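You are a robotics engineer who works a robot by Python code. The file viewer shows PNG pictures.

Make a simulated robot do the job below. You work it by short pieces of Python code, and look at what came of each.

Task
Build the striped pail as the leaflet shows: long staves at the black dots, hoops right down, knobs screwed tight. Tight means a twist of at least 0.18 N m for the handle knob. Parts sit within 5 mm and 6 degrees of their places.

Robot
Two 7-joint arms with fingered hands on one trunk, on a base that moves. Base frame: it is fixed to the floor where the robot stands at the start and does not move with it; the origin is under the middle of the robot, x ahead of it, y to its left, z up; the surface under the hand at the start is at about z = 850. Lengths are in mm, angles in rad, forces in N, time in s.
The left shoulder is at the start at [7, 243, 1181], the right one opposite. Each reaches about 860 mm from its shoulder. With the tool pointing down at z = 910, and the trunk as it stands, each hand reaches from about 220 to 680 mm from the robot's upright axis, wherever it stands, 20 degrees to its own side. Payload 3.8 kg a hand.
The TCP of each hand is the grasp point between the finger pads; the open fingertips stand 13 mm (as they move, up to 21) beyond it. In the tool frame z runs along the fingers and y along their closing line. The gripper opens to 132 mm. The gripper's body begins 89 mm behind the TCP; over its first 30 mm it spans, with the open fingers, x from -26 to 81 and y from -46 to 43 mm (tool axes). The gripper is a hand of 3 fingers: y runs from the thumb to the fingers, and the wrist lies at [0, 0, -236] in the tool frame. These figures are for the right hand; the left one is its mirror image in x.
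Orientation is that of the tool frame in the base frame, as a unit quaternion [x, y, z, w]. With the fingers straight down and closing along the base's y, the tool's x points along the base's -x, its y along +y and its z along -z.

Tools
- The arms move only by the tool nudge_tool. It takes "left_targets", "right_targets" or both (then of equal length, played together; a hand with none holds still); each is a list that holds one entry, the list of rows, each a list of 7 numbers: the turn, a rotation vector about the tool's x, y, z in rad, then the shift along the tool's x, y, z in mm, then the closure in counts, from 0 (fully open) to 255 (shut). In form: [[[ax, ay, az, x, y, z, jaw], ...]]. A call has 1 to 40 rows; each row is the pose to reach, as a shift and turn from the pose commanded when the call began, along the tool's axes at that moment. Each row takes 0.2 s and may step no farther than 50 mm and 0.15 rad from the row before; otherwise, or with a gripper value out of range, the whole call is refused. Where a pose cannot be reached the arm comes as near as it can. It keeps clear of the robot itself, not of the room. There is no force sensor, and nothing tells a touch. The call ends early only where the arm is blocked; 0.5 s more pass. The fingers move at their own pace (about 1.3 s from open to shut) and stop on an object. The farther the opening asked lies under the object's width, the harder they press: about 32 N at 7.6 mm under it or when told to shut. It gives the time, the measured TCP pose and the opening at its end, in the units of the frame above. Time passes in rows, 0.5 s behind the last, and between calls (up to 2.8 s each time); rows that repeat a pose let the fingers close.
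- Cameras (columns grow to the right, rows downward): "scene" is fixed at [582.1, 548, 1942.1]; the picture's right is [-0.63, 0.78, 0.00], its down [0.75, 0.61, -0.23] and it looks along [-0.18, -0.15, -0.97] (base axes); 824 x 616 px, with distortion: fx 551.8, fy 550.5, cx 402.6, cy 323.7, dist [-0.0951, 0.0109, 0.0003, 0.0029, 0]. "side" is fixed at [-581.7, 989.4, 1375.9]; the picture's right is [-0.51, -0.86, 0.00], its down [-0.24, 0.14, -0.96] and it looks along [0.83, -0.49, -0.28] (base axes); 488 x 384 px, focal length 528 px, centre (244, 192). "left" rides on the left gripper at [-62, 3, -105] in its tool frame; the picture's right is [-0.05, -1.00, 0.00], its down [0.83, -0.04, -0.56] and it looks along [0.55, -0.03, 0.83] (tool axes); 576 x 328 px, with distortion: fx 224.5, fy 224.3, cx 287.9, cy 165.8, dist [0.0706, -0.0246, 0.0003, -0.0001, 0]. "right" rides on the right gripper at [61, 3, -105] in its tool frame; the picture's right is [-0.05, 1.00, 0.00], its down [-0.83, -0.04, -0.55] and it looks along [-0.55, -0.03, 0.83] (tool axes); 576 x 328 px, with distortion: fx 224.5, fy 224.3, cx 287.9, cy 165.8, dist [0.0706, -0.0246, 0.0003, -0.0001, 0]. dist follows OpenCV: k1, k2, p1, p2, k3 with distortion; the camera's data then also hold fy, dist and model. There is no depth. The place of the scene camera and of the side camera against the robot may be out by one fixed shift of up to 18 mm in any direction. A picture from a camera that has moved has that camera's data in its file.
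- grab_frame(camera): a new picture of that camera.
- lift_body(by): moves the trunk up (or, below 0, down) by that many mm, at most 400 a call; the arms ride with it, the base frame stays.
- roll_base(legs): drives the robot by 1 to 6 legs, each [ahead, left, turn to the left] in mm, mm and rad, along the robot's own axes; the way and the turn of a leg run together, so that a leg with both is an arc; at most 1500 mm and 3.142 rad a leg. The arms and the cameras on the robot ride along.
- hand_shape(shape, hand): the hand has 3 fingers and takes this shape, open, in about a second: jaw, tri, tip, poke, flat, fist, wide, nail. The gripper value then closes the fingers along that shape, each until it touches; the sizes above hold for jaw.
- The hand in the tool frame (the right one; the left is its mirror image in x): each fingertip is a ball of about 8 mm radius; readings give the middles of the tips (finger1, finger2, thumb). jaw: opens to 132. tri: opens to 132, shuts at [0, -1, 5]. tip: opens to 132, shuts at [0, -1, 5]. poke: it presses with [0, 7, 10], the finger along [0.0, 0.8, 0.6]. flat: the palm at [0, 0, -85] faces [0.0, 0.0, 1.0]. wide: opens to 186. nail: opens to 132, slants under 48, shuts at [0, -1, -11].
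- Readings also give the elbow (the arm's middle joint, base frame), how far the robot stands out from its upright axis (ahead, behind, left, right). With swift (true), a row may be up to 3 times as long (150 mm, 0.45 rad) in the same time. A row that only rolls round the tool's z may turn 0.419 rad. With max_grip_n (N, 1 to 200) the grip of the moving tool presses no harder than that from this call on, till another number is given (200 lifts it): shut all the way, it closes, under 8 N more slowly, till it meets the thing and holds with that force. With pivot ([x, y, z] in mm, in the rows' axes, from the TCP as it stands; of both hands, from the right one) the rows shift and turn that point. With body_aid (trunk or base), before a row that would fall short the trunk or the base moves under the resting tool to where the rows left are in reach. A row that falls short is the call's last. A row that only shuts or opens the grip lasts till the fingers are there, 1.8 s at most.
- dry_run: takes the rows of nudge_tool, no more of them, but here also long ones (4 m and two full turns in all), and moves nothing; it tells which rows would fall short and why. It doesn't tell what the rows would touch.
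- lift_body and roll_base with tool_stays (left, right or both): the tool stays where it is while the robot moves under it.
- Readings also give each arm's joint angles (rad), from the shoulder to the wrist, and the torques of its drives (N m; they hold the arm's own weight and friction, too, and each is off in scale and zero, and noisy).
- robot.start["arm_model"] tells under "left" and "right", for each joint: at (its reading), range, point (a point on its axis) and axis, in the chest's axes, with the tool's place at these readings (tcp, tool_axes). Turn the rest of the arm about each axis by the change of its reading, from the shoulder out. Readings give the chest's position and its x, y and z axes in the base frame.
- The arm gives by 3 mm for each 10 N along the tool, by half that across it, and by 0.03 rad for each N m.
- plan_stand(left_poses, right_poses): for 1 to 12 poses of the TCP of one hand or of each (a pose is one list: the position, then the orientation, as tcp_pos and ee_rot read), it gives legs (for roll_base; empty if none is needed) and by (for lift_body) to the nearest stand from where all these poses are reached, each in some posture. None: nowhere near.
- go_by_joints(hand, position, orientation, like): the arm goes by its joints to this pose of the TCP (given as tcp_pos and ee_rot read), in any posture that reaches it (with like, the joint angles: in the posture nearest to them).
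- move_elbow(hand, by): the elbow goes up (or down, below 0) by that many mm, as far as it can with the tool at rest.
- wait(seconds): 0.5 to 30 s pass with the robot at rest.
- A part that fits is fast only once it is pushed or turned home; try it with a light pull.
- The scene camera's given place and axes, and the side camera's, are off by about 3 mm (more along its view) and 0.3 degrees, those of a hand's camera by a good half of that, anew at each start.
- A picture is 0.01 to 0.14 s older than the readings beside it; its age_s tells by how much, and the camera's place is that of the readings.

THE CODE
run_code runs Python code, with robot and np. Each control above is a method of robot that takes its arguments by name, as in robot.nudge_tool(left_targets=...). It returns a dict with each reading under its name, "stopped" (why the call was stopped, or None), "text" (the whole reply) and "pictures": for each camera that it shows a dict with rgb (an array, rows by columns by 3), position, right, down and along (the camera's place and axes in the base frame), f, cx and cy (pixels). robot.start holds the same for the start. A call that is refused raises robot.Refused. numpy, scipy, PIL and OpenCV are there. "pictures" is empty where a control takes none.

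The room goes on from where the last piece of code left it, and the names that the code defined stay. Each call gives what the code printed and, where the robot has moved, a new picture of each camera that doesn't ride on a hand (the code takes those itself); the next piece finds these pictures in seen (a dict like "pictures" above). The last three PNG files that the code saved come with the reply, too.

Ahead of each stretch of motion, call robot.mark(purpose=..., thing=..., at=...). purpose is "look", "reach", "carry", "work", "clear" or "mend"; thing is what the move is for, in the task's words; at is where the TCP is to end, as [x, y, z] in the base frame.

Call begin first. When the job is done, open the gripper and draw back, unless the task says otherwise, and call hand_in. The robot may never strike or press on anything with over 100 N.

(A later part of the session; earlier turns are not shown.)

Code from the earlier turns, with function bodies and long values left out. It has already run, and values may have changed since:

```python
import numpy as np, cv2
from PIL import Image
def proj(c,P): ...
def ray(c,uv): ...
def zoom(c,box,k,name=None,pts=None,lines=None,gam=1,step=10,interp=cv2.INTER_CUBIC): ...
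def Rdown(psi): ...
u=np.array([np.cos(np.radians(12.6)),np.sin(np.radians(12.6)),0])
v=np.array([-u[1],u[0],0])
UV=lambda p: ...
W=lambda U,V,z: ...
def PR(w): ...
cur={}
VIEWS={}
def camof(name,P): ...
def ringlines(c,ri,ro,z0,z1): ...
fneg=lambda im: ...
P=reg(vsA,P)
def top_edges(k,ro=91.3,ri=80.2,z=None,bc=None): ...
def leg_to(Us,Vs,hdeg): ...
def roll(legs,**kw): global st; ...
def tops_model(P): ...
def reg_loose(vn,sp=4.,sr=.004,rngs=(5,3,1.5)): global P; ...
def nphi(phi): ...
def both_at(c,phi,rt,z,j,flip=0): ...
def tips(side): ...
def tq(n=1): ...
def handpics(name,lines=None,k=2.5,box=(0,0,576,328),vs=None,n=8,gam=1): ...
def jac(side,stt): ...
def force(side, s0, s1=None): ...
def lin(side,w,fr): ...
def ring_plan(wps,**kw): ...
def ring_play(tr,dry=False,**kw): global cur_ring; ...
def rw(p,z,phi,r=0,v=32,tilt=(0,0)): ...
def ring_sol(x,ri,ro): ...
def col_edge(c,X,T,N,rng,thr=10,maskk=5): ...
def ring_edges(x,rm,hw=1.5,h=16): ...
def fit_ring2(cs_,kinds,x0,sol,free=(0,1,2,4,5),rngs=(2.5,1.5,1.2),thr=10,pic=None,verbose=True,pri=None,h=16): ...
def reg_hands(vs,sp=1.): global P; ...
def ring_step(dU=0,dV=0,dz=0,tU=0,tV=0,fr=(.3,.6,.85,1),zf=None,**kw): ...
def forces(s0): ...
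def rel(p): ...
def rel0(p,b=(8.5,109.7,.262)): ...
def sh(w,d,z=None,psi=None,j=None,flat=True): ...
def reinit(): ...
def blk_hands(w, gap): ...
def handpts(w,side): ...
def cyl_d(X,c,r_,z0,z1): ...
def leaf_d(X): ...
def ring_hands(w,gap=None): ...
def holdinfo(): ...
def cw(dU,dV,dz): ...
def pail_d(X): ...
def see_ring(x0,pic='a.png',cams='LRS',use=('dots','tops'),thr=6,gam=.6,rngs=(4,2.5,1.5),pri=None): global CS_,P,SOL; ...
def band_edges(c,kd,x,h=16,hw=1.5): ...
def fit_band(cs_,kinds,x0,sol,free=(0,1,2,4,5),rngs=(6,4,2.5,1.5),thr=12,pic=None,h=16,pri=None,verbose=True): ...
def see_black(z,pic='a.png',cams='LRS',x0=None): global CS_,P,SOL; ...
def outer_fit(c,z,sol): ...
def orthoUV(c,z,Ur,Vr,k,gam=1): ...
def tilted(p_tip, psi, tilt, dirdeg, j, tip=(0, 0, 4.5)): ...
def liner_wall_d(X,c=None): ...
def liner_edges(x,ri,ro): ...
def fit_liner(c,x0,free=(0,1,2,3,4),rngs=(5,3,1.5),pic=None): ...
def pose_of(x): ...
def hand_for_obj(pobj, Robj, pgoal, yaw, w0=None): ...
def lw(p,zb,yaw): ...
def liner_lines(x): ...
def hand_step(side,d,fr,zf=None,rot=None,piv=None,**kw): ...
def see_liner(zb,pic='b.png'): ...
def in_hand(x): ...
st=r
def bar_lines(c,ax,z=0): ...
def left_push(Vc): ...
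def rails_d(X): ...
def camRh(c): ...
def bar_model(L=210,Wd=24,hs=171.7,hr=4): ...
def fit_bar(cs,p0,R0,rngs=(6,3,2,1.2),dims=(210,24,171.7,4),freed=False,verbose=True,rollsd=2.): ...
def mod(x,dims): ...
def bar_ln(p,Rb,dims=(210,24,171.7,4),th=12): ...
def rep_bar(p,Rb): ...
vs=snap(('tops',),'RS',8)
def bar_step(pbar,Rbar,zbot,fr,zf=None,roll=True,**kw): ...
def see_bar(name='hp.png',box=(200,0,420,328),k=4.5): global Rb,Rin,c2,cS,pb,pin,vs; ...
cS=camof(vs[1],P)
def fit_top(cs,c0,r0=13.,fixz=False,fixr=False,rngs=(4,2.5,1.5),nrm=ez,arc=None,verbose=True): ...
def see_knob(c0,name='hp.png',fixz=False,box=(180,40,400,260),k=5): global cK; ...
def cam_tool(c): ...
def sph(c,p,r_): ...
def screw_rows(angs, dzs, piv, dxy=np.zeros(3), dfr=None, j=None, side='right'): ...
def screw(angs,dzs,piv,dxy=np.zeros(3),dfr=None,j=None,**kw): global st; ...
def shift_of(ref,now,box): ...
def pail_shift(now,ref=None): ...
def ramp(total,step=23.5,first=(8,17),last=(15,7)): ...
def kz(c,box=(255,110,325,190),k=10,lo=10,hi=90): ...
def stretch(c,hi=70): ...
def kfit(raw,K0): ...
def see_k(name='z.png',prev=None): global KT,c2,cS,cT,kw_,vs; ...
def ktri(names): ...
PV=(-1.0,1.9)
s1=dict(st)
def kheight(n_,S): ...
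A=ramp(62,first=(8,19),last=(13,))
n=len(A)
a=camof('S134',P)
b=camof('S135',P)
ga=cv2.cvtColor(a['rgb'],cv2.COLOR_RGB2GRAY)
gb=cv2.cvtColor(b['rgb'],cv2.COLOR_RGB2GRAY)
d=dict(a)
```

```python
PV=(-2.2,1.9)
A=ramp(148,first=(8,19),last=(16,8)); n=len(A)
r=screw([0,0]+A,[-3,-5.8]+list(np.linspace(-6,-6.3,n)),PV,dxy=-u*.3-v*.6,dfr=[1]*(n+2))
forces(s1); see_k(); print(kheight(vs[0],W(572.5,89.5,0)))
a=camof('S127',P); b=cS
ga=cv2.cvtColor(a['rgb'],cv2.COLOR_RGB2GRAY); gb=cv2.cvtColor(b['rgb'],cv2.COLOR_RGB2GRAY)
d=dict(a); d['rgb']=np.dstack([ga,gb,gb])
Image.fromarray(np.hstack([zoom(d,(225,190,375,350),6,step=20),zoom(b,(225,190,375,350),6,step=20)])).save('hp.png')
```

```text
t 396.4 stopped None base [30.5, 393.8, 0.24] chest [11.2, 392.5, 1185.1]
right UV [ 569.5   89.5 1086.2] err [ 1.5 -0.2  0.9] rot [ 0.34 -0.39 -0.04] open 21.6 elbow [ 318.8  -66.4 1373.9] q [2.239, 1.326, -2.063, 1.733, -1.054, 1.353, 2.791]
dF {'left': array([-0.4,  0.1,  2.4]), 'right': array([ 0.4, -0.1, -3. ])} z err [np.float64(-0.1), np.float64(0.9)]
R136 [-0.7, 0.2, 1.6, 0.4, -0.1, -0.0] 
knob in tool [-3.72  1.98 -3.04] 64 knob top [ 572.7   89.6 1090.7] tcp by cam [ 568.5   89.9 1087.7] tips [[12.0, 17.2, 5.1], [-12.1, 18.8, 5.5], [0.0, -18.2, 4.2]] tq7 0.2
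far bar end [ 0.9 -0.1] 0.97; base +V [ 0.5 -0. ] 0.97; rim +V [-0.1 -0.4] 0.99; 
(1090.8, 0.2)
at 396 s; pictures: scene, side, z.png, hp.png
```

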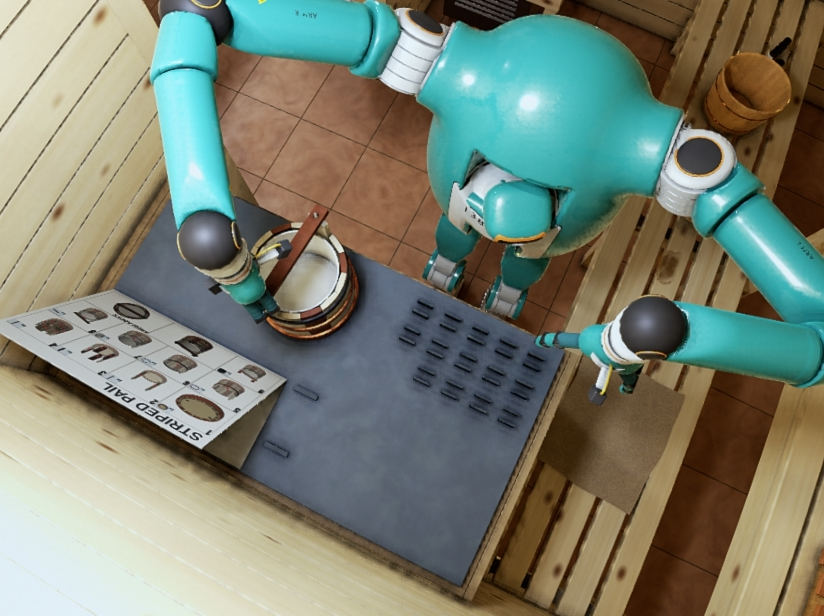

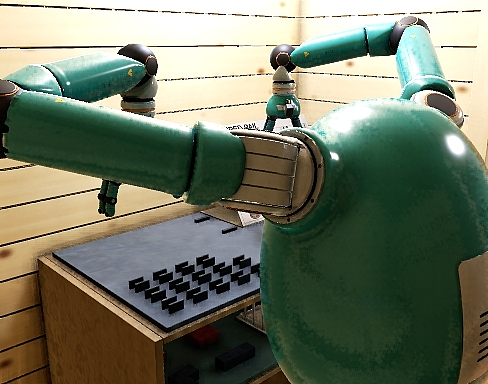

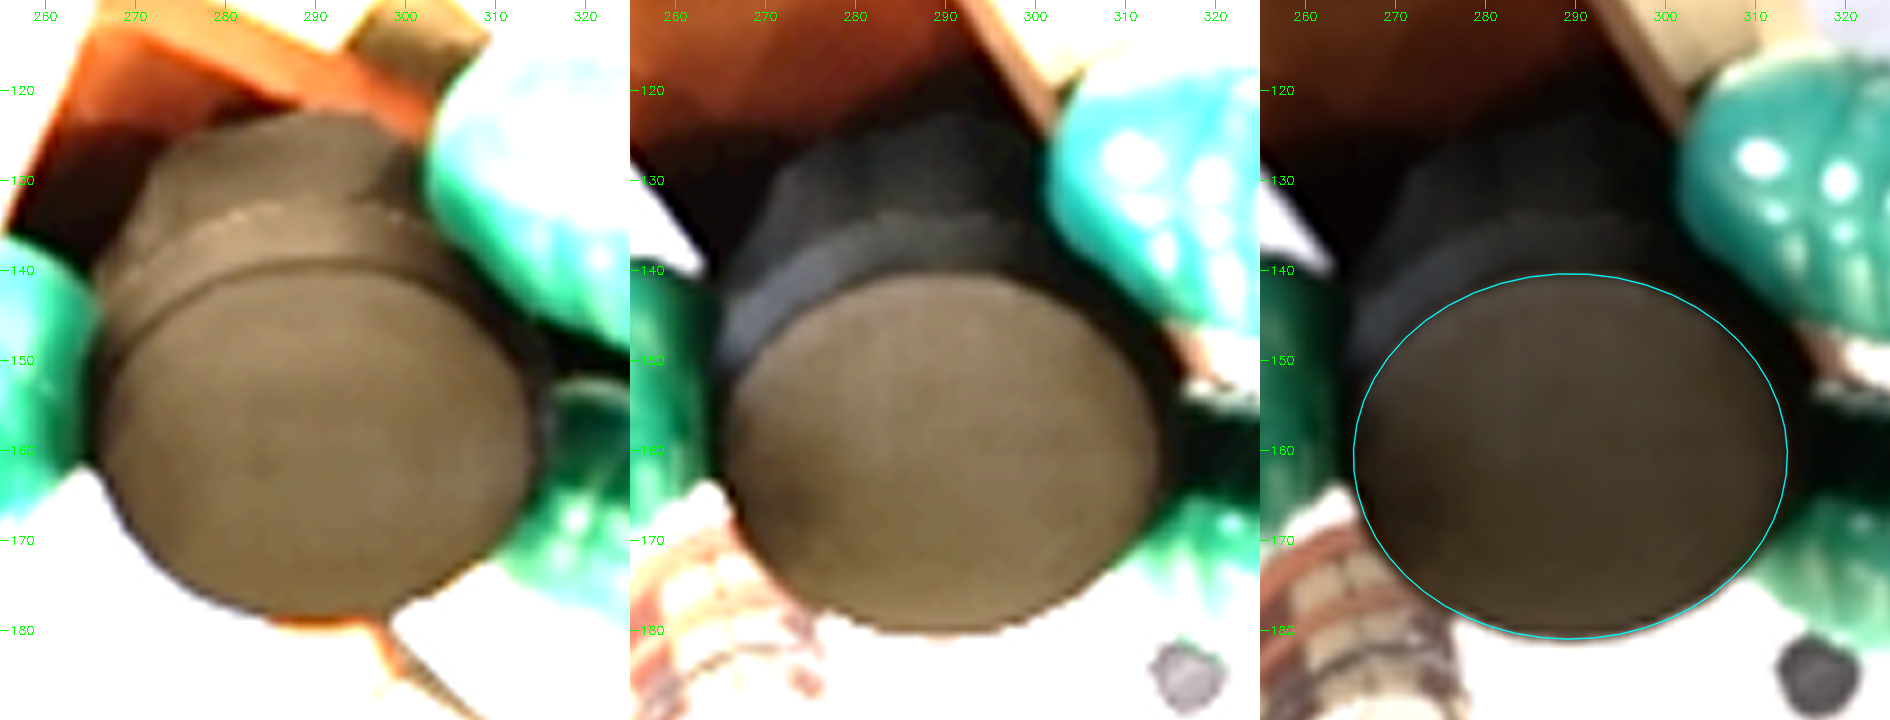

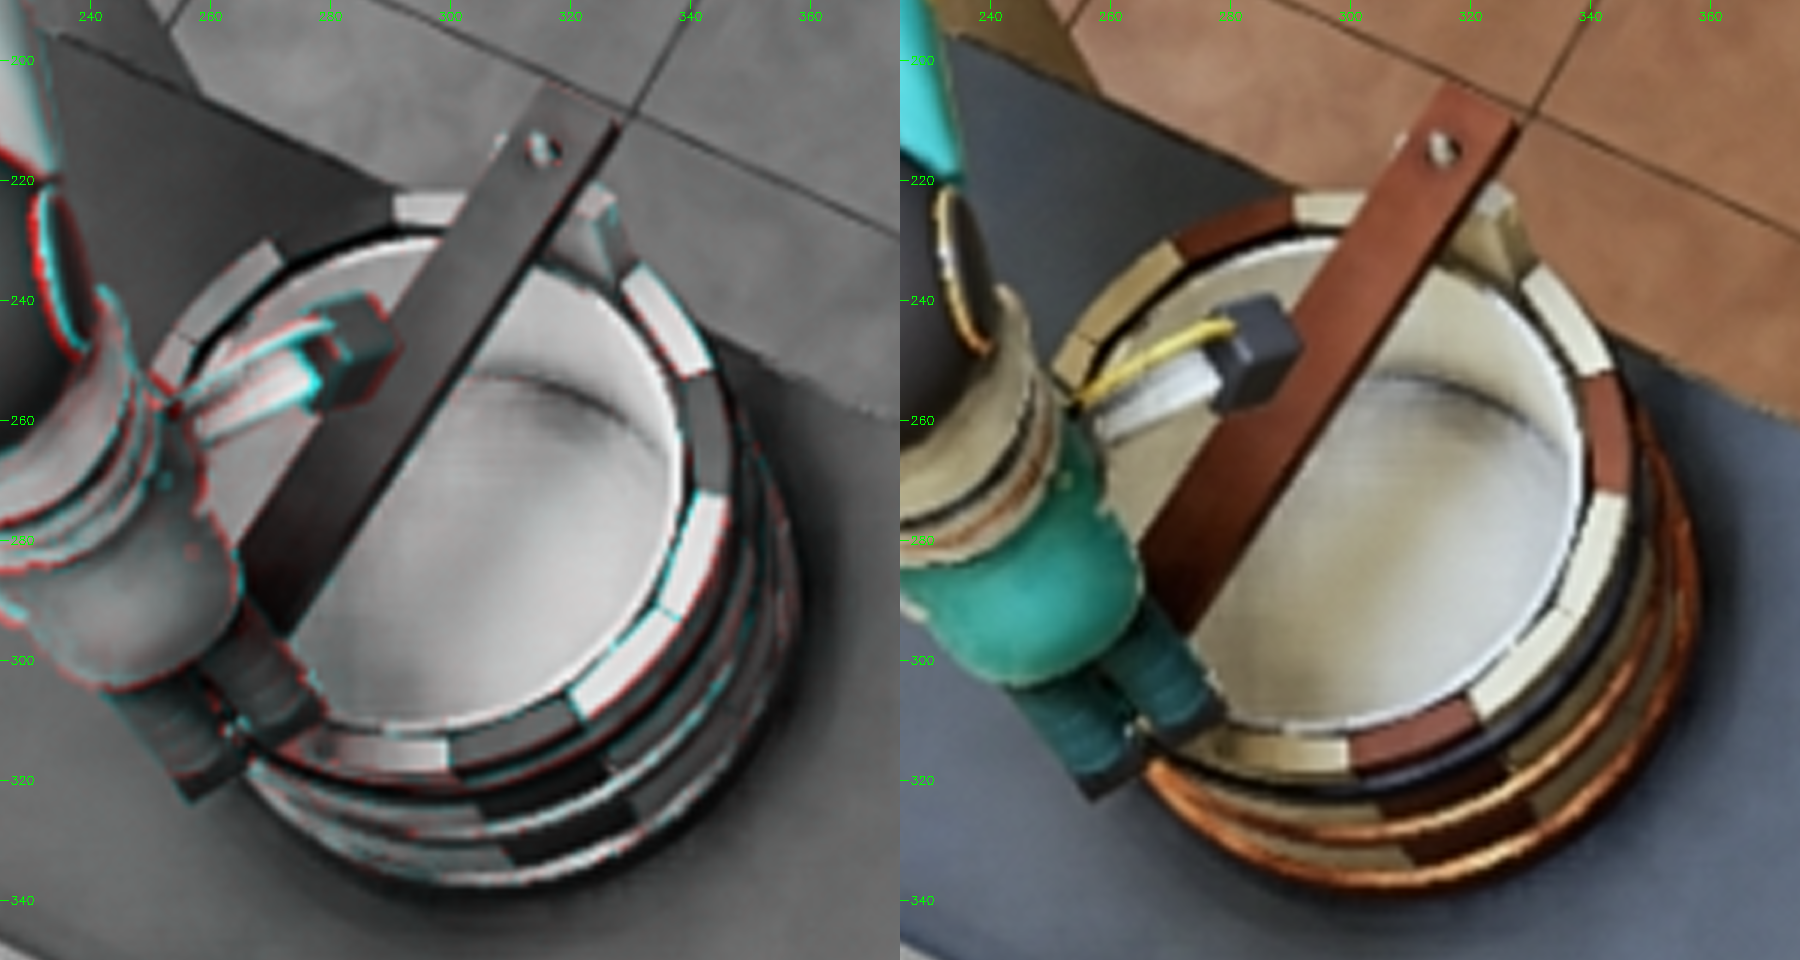

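```python
A=ramp(-322); n=len(A)
xe=Rdown(cur['right'][3]+322).apply([1,0,0])
r=screw([0]+A,[0,2.5,3.7]+[3.7]*(n-2),PV,j=170,dxy=-xe*1.3,dfr=list(np.linspace(0,1,n+1)))
KT=np.array([-2.8,2.,0]); see_k(); print(kheight(vs[0],W(572.5,89.5,0))); s1=dict(st)
```

```text
t 401.1 stopped None base [30.5, 393.8, 0.24] chest [11.6, 392.6, 1184.9]
right UV [ 567.7   90.2 1088.9] err [-1.1 -0.7 -0.1] rot [ 0.15 -0.24  0.1 ] open 45.4 elbow [ 333.7  -91.7 1310.2] q [1.829, 1.368, -1.473, 1.733, -1.236, 1.597, -2.723]
R137 [0.5, 1.2, 1.1, 0.1, -0.1, -0.3] 
knob in tool [-4.43  2.92  0.05] 68 knob top [ 572.4   88.8 1090.7] tcp by cam [ 568.2   92.  1090.8] tips [[11.8, 30.0, 4.9], [-12.3, 31.9, 4.7], [0.3, -31.4, 4.0]] tq7 0.2
far bar end [ 1.5 -0.1] 0.94; base +V [ 0.6 -0. ] 0.96; rim +V [-0.2 -0.7] 0.98; 
(1091.7, -0.3)
at 401 s; pictures: scene, side, z.png
```

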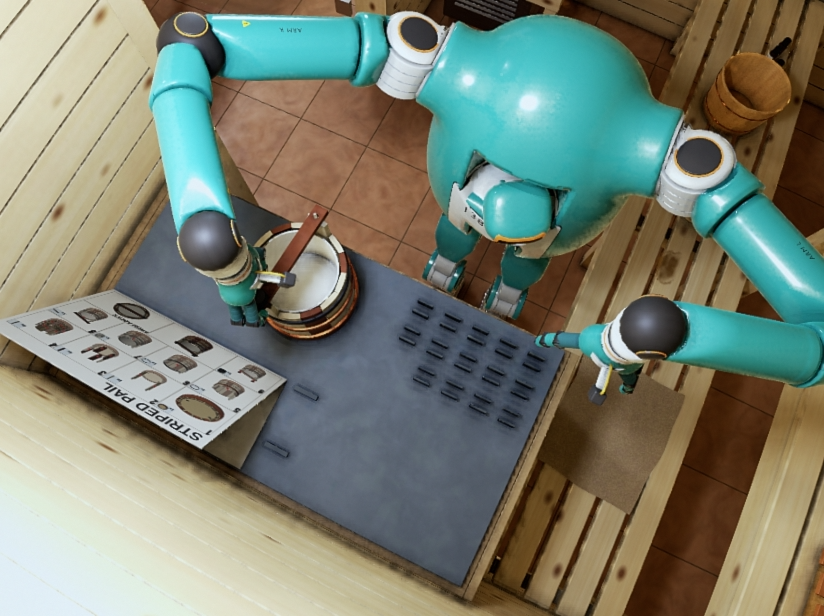

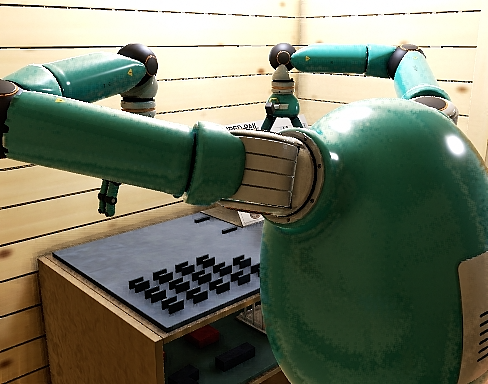

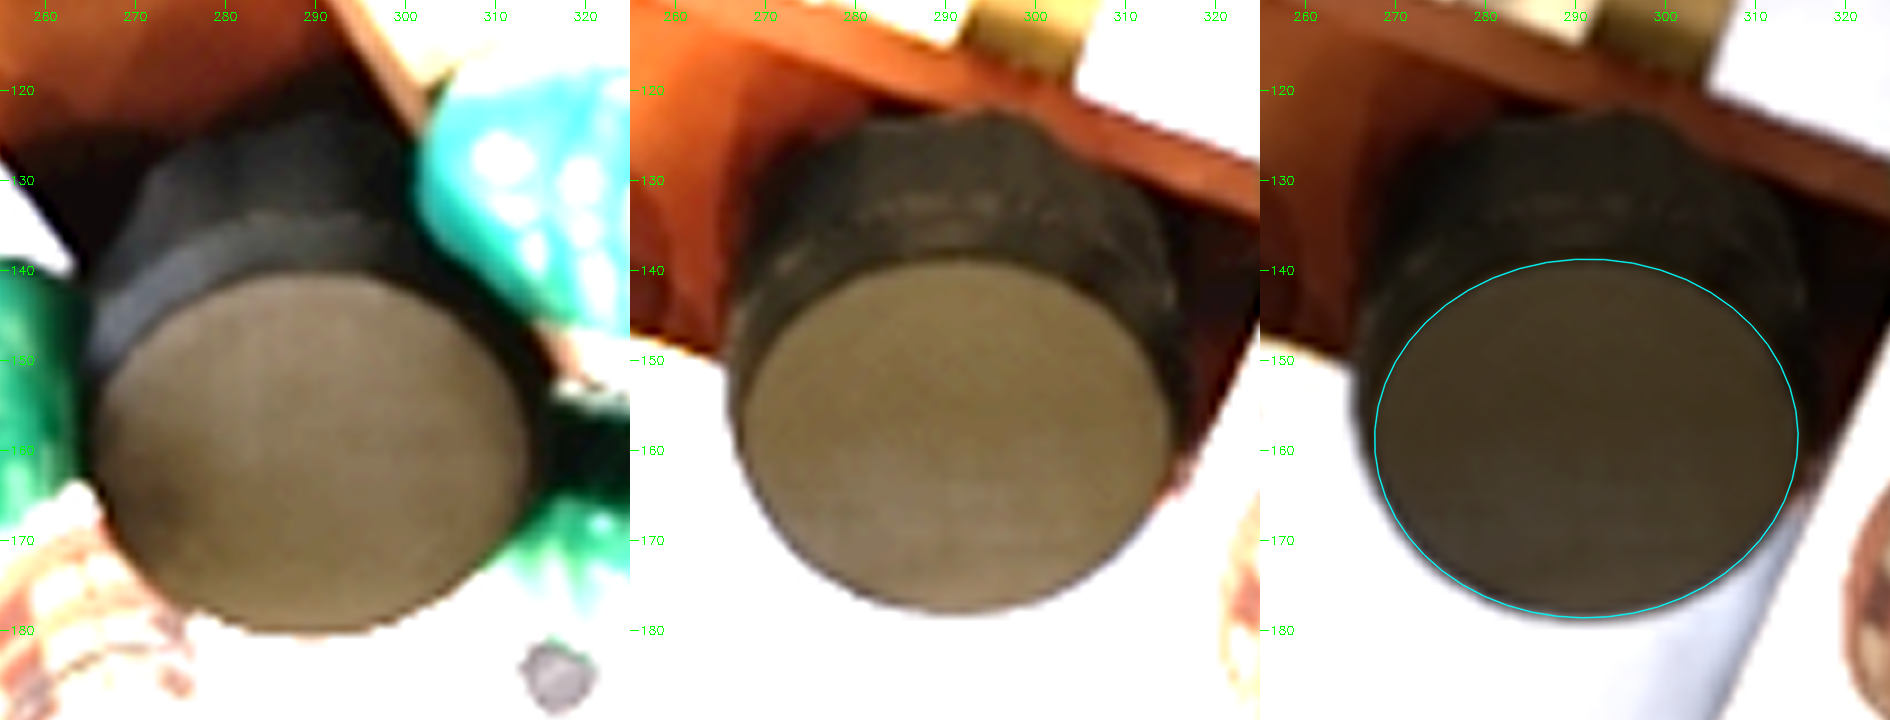

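```python
Rr=PR(cur['right']); PV=(-1.8,2.0)
r=screw([0,0],[0,0],PV,dxy=Rr.apply([-1.2,.6,0]),j=[185,255],max_grip_n=7)
A=ramp(112,first=(8,19),last=(12,)); n=len(A)
r=screw(A,[-1.6,-2.6]+list(np.linspace(-2.8,-3.1,n-2)),PV)
forces(s1); KT=np.array([-3.5,2.,-1.5]); see_k(); print(kheight(vs[0],W(572.5,89.5,0)))
```

```text
t 402.6 stopped None base [30.5, 393.8, 0.24] chest [11.5, 392.5, 1184.9]
right UV [ 570.4   90.7 1088.9] err [ 0.4  1.1 -0.1] rot [ 0.09 -0.35 -0.05] open 20.7 elbow [ 333.7  -91.7 1310.2] q [1.829, 1.37, -1.473, 1.73, -1.237, 1.595, -2.724]
t 404.5 stopped None base [30.5, 393.8, 0.24] chest [12.6, 393.7, 1183.5]
right UV [ 573.4   90.7 1088.1] err [-0.8 -0.2  2.3] rot [-0.03 -0.22 -0.36] open 20.7 elbow [ 336.   -84.9 1332.1] q [1.99, 1.367, -1.682, 1.721, -1.176, 1.515, -0.798]
dF {'left': array([ 0.3, -0.2, -1.8]), 'right': array([ 0.1, -0.6, -4.6])} z err [np.float64(0.3), np.float64(2.3)]
R138 [1.6, 0.7, 1.7, 0.2, -0.4, 0.0] 
knob in tool [-2.84  4.34 -3.38] 54 knob top [ 572.4   87.2 1092.8] tcp by cam [ 575.5   91.4 1089.3] tips [[12.3, 19.2, 5.7], [-12.3, 20.7, 4.5], [0.0, -16.3, 4.3]] tq7 0.22
far bar end [ 2.4 -0.6] 0.92; base +V [ 0.3 -0.3] 0.97; rim +V [-0.2 -1.2] 0.95; 
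(1092.7, 2.3)
at 404 s; pictures: scene, side, z.png
```

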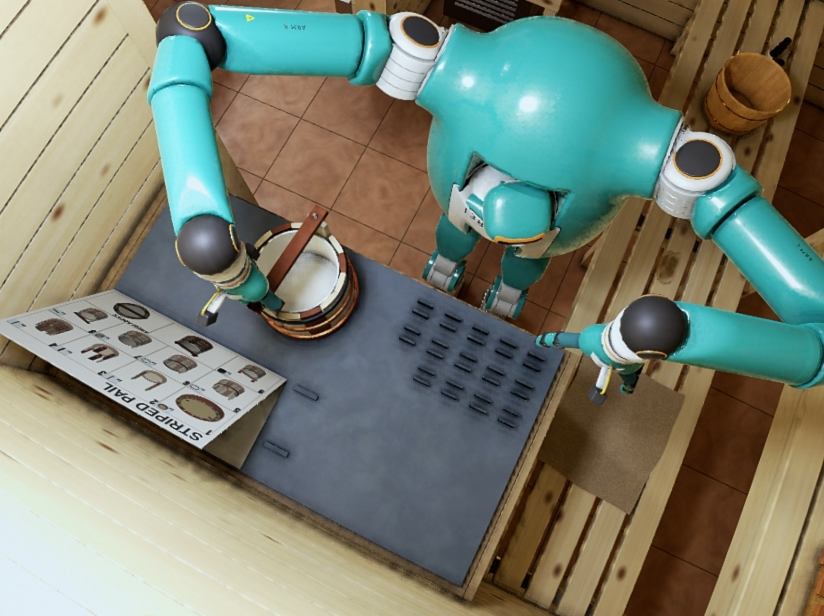

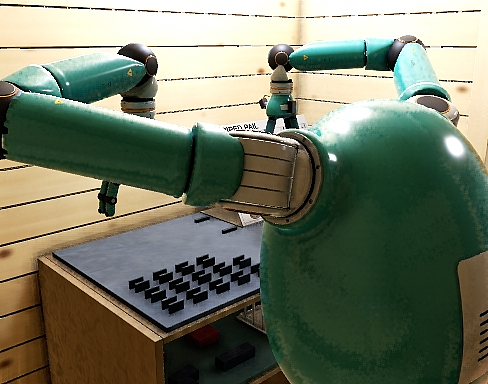

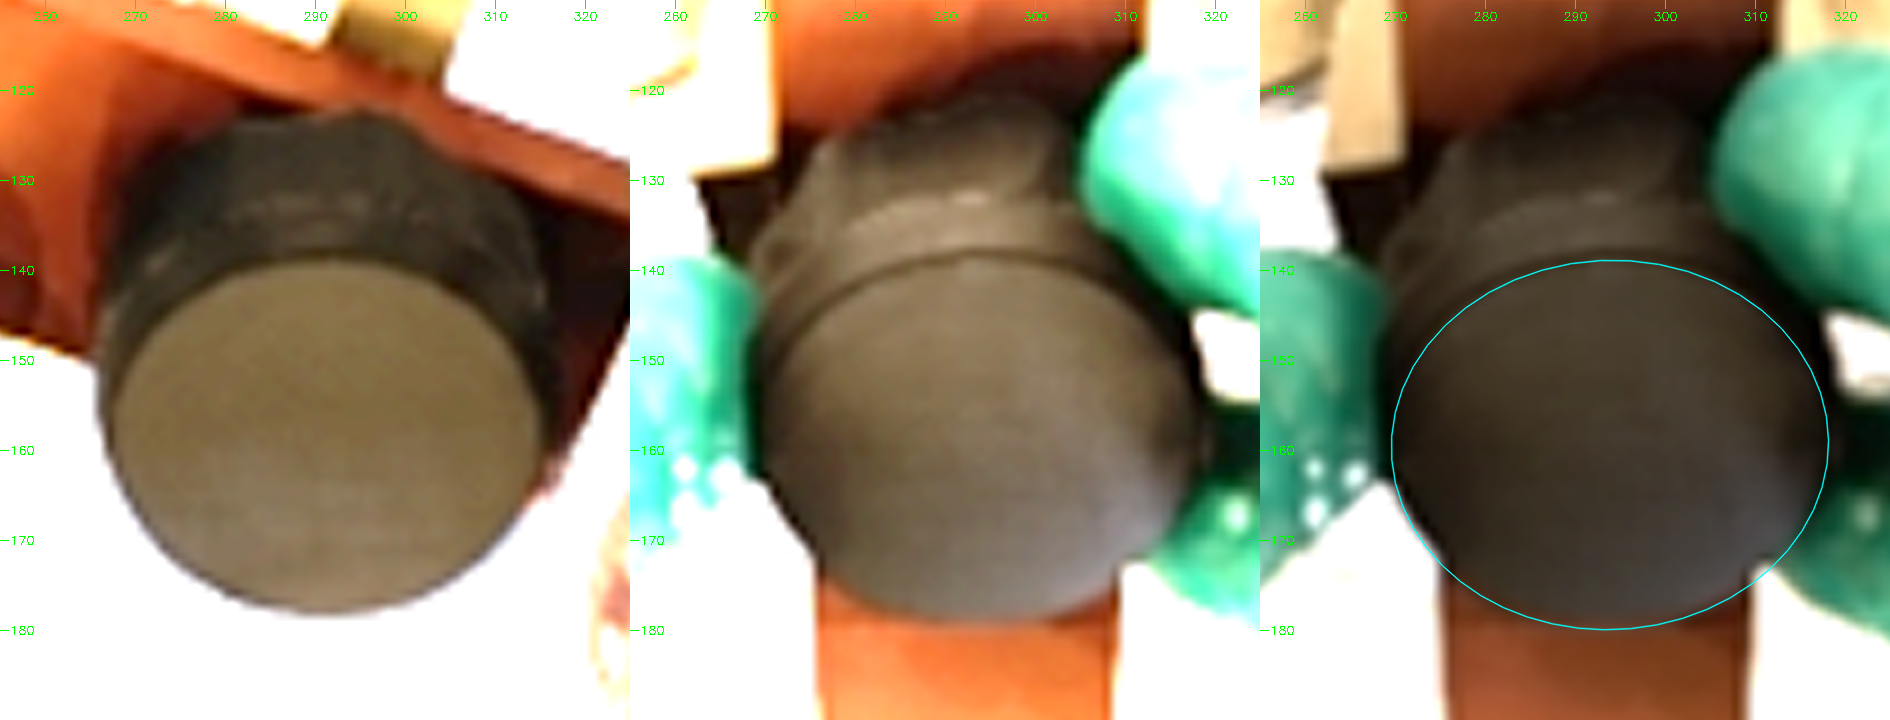

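```python
PV=(-1.8,3.8)
A=ramp(112,first=(8,19),last=(12,)); n=len(A)
r=screw(A,list(np.linspace(0,-.3,n)),PV,dxy=v*1.7-u*.4,dfr=[.6]+[1]*(n-1))
forces(s1); see_k(); print(kheight(vs[0],W(572.5,89.5,0)))
```

```text
t 406.4 stopped None base [30.5, 393.8, 0.24] chest [10.1, 392.6, 1185.1]
right UV [ 574.    86.1 1086.8] err [-0.7  0.5  1.2] rot [ 0.04 -0.45 -0.5 ] open 20.8 elbow [ 328.6  -76.4 1347.8] q [2.089, 1.353, -1.854, 1.709, -1.127, 1.442, 1.114]
dF {'left': array([-0.2,  0. ,  0.3]), 'right': array([-0.3, -0.6, -5.8])} z err [np.float64(0.0), np.float64(1.2)]
R139 [1.7, 0.1, 1.8, -0.0, -0.4, 0.1] 
knob in tool [-3.95  3.92 -1.44] 58 knob top [ 574.    90.6 1090.3] tcp by cam [ 575.9   85.4 1088.8] tips [[11.7, 17.5, 5.2], [-12.3, 20.7, 4.5], [-0.3, -16.5, 4.7]] tq7 0.14
far bar end [ 1.5 -0.4] 0.95; base +V [ 0.2 -0.3] 0.98; rim +V [-0.3 -1. ] 0.97; 
(1092.9, -0.9)
at 406 s; pictures: scene, side, z.png
```

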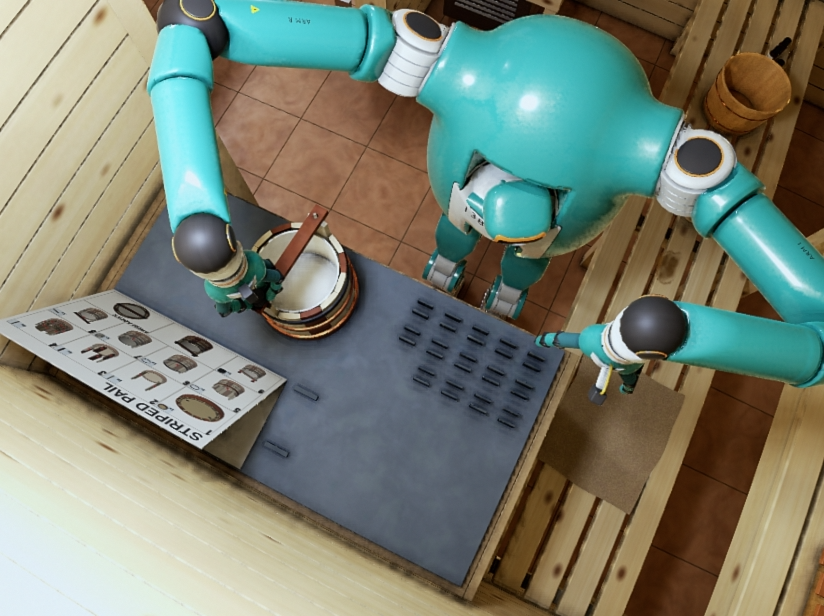

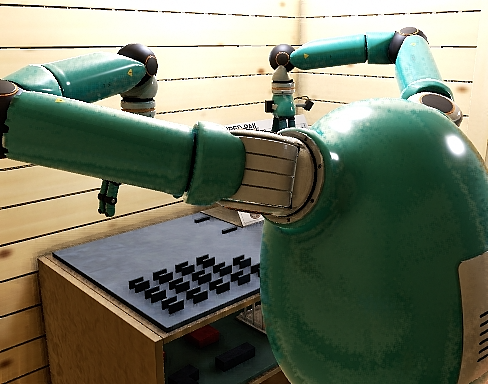

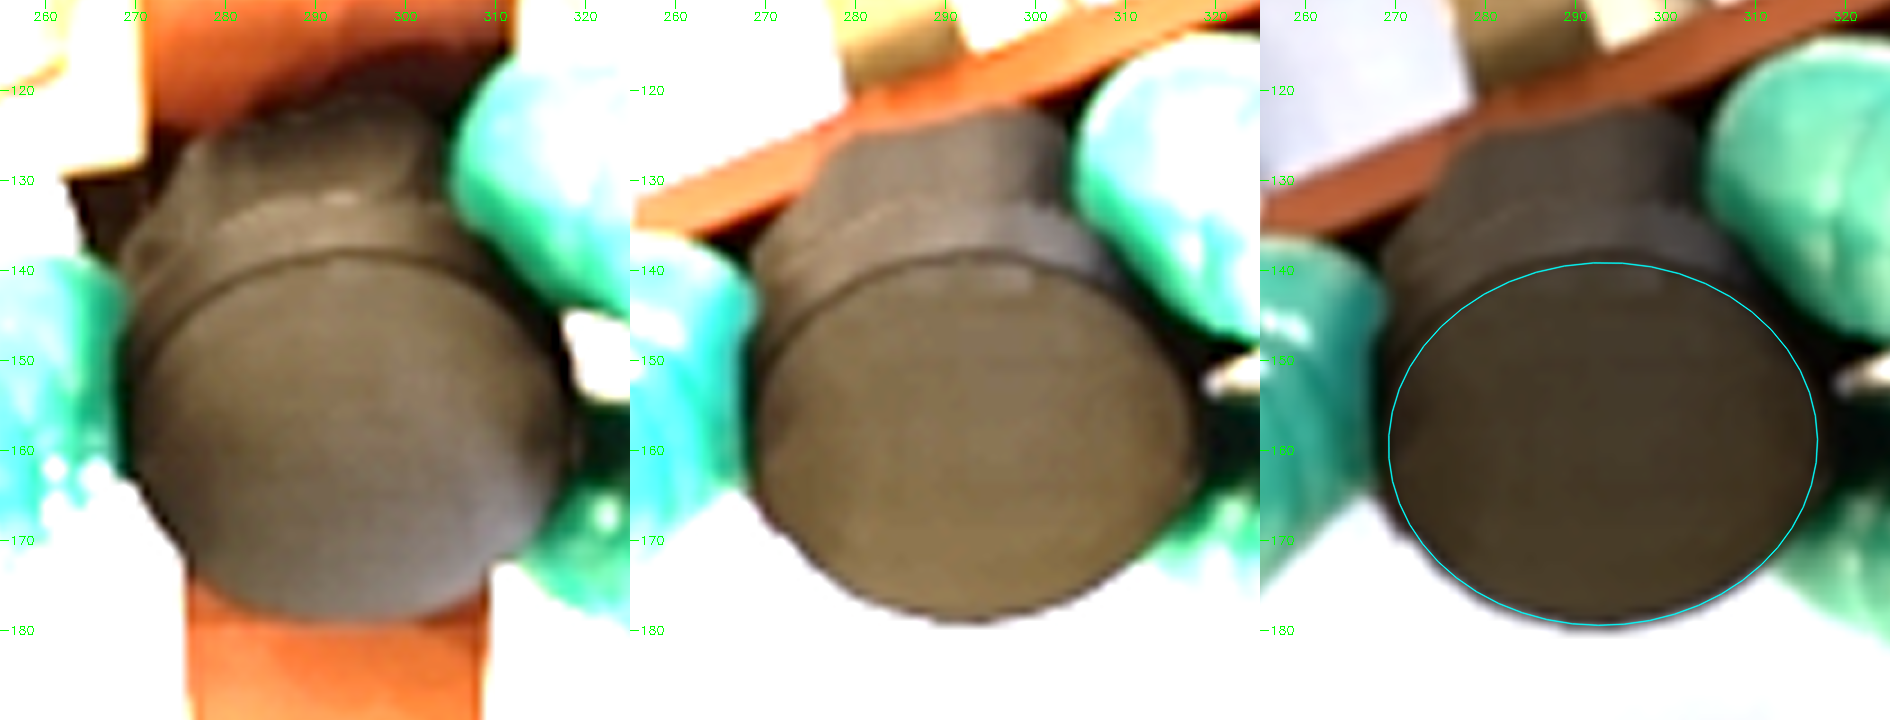

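```python
A=ramp(101,first=(8,19),last=(12,)); n=len(A)
r=screw(A,list(np.linspace(0,-.2,n)),PV,dxy=-u*.5,dfr=[.6]+[1]*(n-1))
forces(s1); see_k(); print(kheight(vs[0],W(572.5,89.5,0)))
```

```text
t 408.0 stopped None base [30.5, 393.8, 0.24] chest [10.7, 392.1, 1184.7]
right UV [ 568.5   86.4 1086.8] err [ 0.9 -0.1  1.4] rot [ 0.34 -0.39 -0.18] open 20.8 elbow [ 317.2  -70.  1373.6] q [2.236, 1.34, -2.049, 1.737, -1.061, 1.363, 2.845]
dF {'left': array([ 0.2, -0. , -0.5]), 'right': array([ 0.2,  0.3, -4.7])} z err [np.float64(0.3), np.float64(1.4)]
R140 [-0.3, 0.5, 0.6, 0.5, -0.2, -0.2] 
knob in tool [-3.36  3.82 -2.17] 59 knob top [ 572.8   89.1 1089.8] tcp by cam [ 567.8   87.9 1087.7] tips [[12.0, 18.1, 3.7], [-12.3, 20.7, 4.5], [-0.3, -16.5, 4.7]] tq7 0.14
far bar end [ 1.1 -0.1] 0.96; base +V [ 0.1 -0.2] 0.98; rim +V [-0.3 -0.8] 0.98; 
(1090.6, -0.2)
at 408 s; pictures: scene, side, z.png
```

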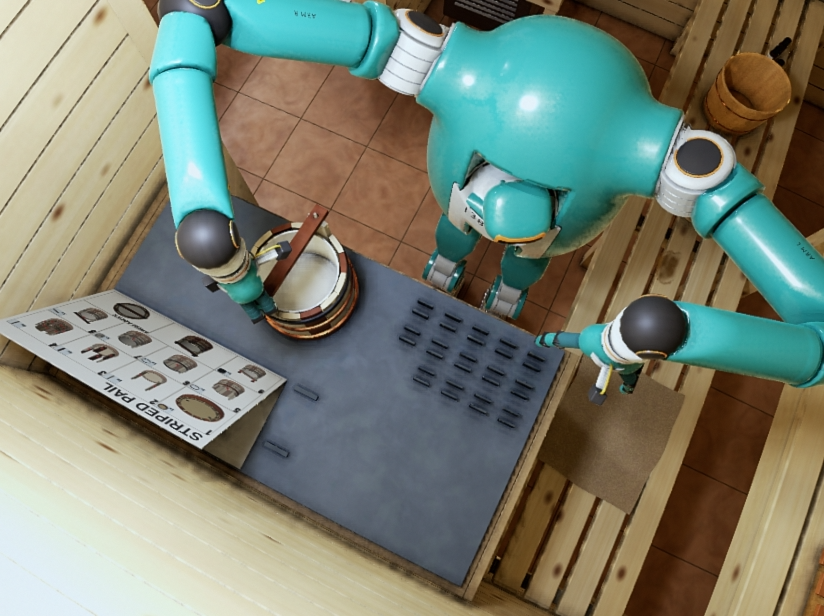

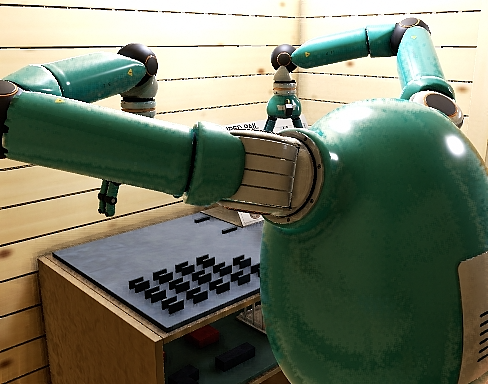

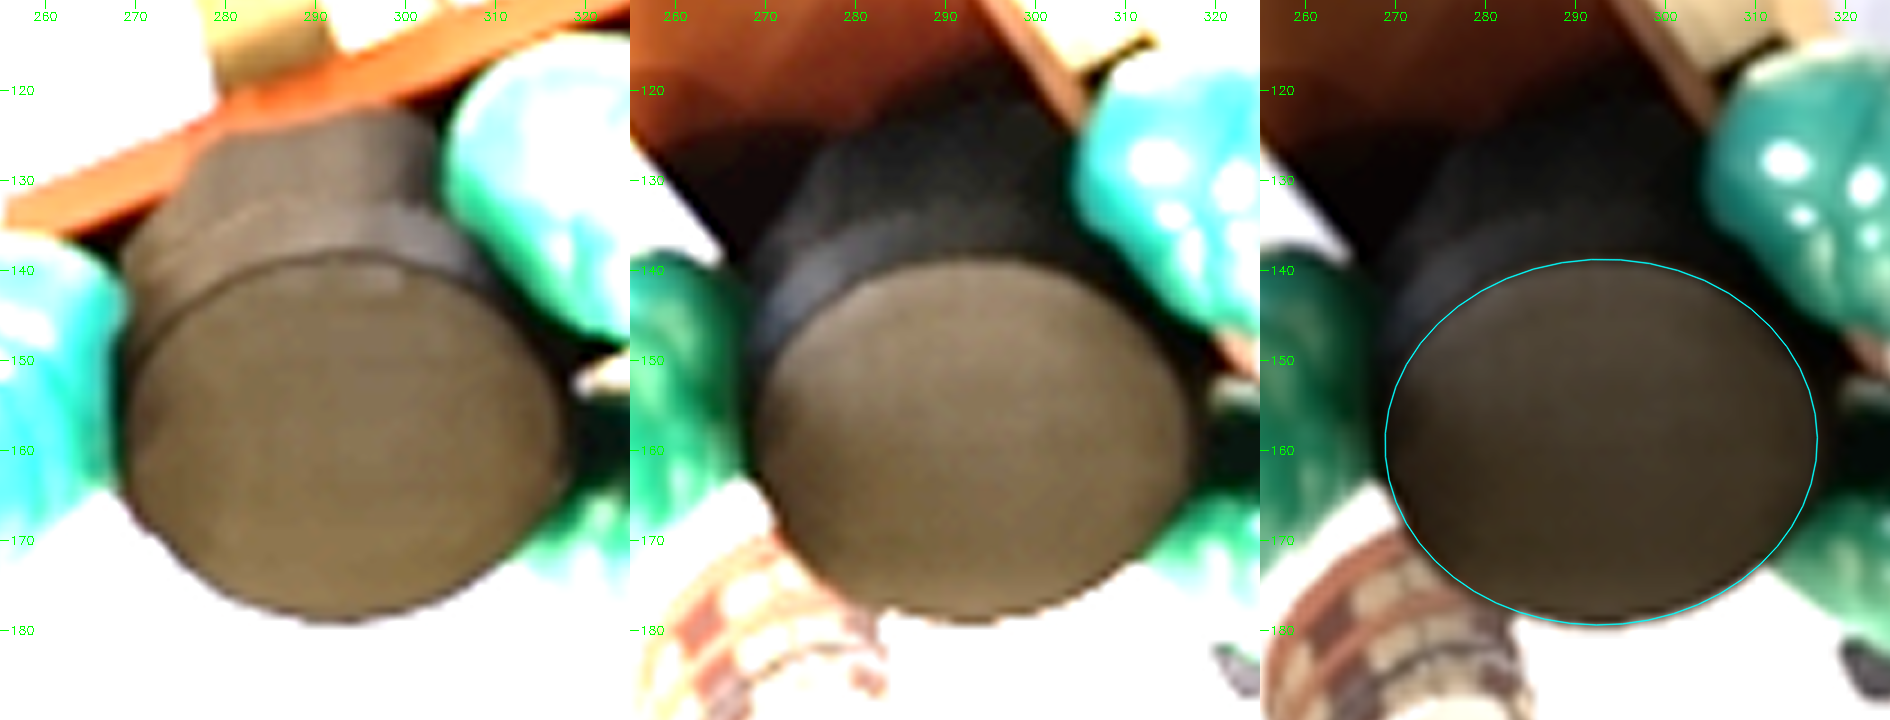

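```python
def wind_back(goal,psi,j=170):
    w0=cur['right']; A=ramp(w0[3]-psi); n=len(A)
    rows,ws,pv=screw_rows(A,[0]*n,PV); d=goal-ws[-1][:3]; dz=d[2]; d[2]=0
    return screw([0]+A,[0,min(2.5,dz),min(3.8,dz)]+[dz]*(n-2),PV,j=j,dxy=d,dfr=list(np.linspace(0,1,n+1)))
print(UV(cur['right'][:3]),cur['right'][3:])
G0=W(569.7,89.7,1088.6)
r=wind_back(G0,306)
KT=np.array([-2.8,2.,0]); see_k(); print(kheight(vs[0],W(572.5,89.5,0))); s1=dict(st)
```

```text
[ 567.7   86.6 1085.4] [-23.     -0.451   0.412 255.   ]
t 412.6 stopped None base [30.5, 393.8, 0.24] chest [12.9, 394.1, 1183.9]
right UV [ 569.9   90.3 1089.1] err [0.1 0.6 0.5] rot [ 0.25 -0.56  0.15] open 43.8 elbow [ 334.7  -92.2 1310.2] q [1.838, 1.379, -1.475, 1.742, -1.237, 1.59, -2.796]
R141 [-0.5, 0.7, 0.8, 0.3, 0.2, -0.2] 
knob in tool [-3.39  1.93 -0.05] 67 knob top [ 572.3   89.1 1089.9] tcp by cam [ 569.2   91.5 1089.9] tips [[11.9, 30.0, 5.2], [-11.3, 29.6, 5.5], [0.0, -31.2, 3.9]] tq7 0.13
far bar end [ 1.3 -0.4] 0.95; base +V [ 0.1 -0. ] 0.97; rim +V [-0.2 -0.7] 0.98; 
(1090.3, -0.3)
at 413 s; pictures: scene, side, z.png
```

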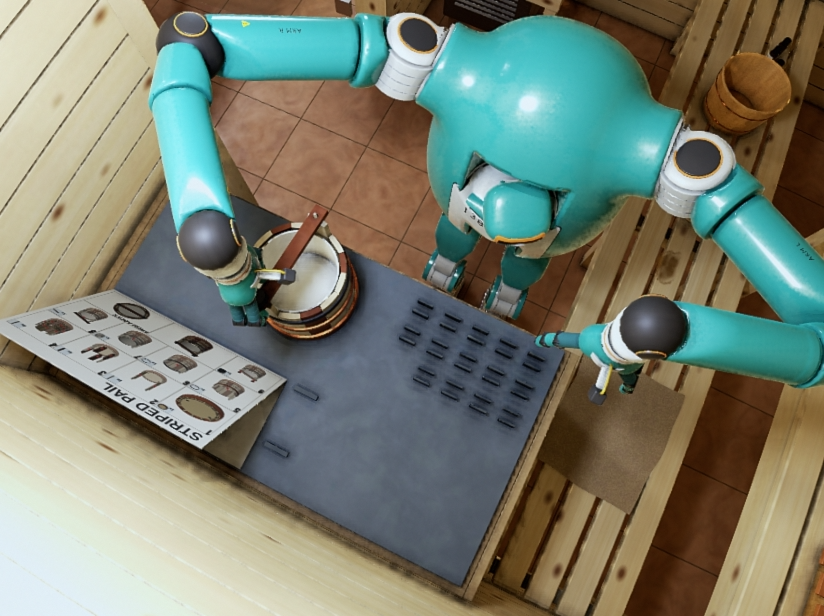

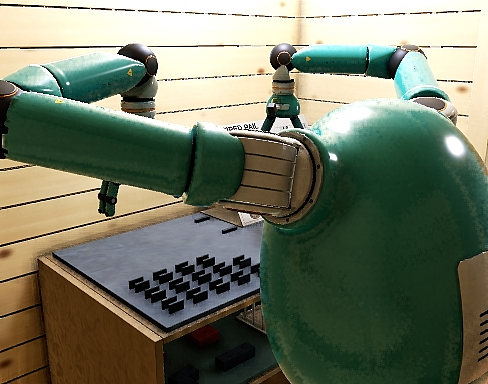

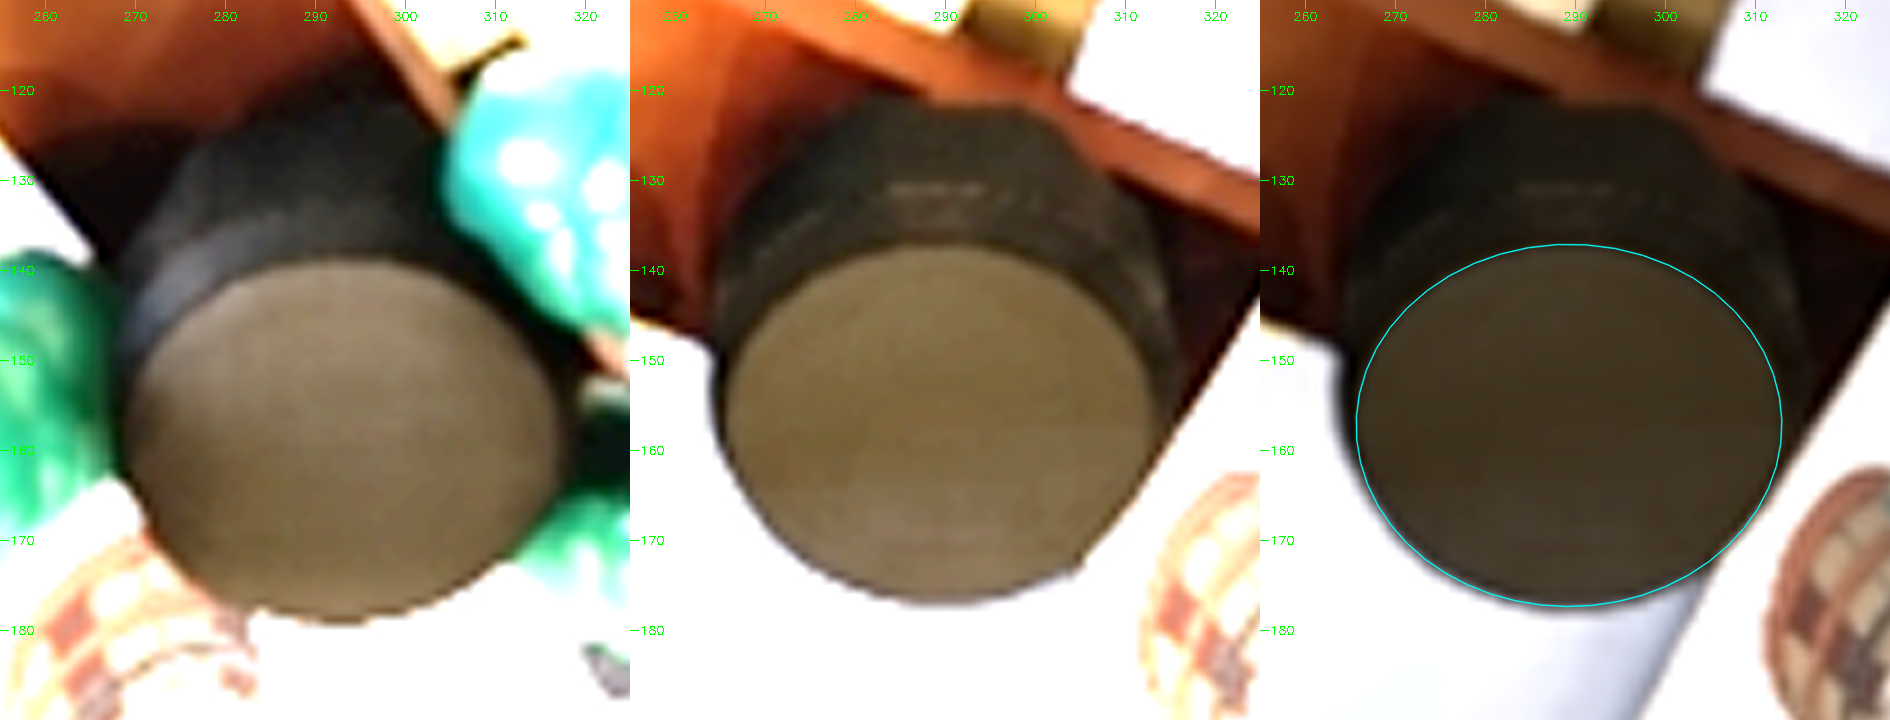

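```python
PV=(-1.5,2.2)
r=screw([0],[0],PV,j=255,max_grip_n=7)
A=ramp(112,first=(8,19),last=(12,)); n=len(A)
r=screw(A,[-1.6,-2.6]+list(np.linspace(-2.8,-3.0,n-2)),PV)
forces(s1); KT=np.array([-3.,2.,-1.5]); see_k(); print(kheight(vs[0],W(572.5,89.5,0)))
```

```text
t 414.3 stopped None base [30.5, 393.8, 0.24] chest [13.0, 394.1, 1183.8]
right UV [ 570.1   90.2 1089. ] err [0.3 0.6 0.4] rot [ 0.24 -0.56  0.  ] open 20.2 elbow [ 334.7  -92.2 1310.2] q [1.84, 1.379, -1.475, 1.742, -1.239, 1.59, -2.791]
t 416.2 stopped None base [30.5, 393.8, 0.24] chest [9.8, 393.1, 1184.2]
right UV [ 574.    92.8 1086.8] err [-0.1  1.4  1.2] rot [-0.05 -0.13 -0.1 ] open 20.7 elbow [ 333.6  -83.3 1328.4] q [1.95, 1.356, -1.651, 1.714, -1.189, 1.524, -0.866]
dF {'left': array([-0.4, -0.1,  0.3]), 'right': array([ 0.5,  0.4, -2.7])} z err [np.float64(-0.1), np.float64(1.2)]
R142 [0.8, 0.5, 2.1, -1.5, -1.2, -0.2] 
knob in tool [-2.79  2.5  -2.99] 53 knob top [ 572.2   89.9 1091.6] tcp by cam [ 574.9   92.4 1088.5] tips [[12.1, 17.7, 5.4], [-11.6, 18.9, 4.5], [-0.1, -17.8, 3.5]] tq7 0.22
far bar end [ 2.3 -0.4] 0.92; base +V [ 0.3 -0. ] 0.97; rim +V [-0.1 -0.8] 0.97; 
(1092.1, -0.4)
at 416 s; pictures: scene, side, z.png
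```

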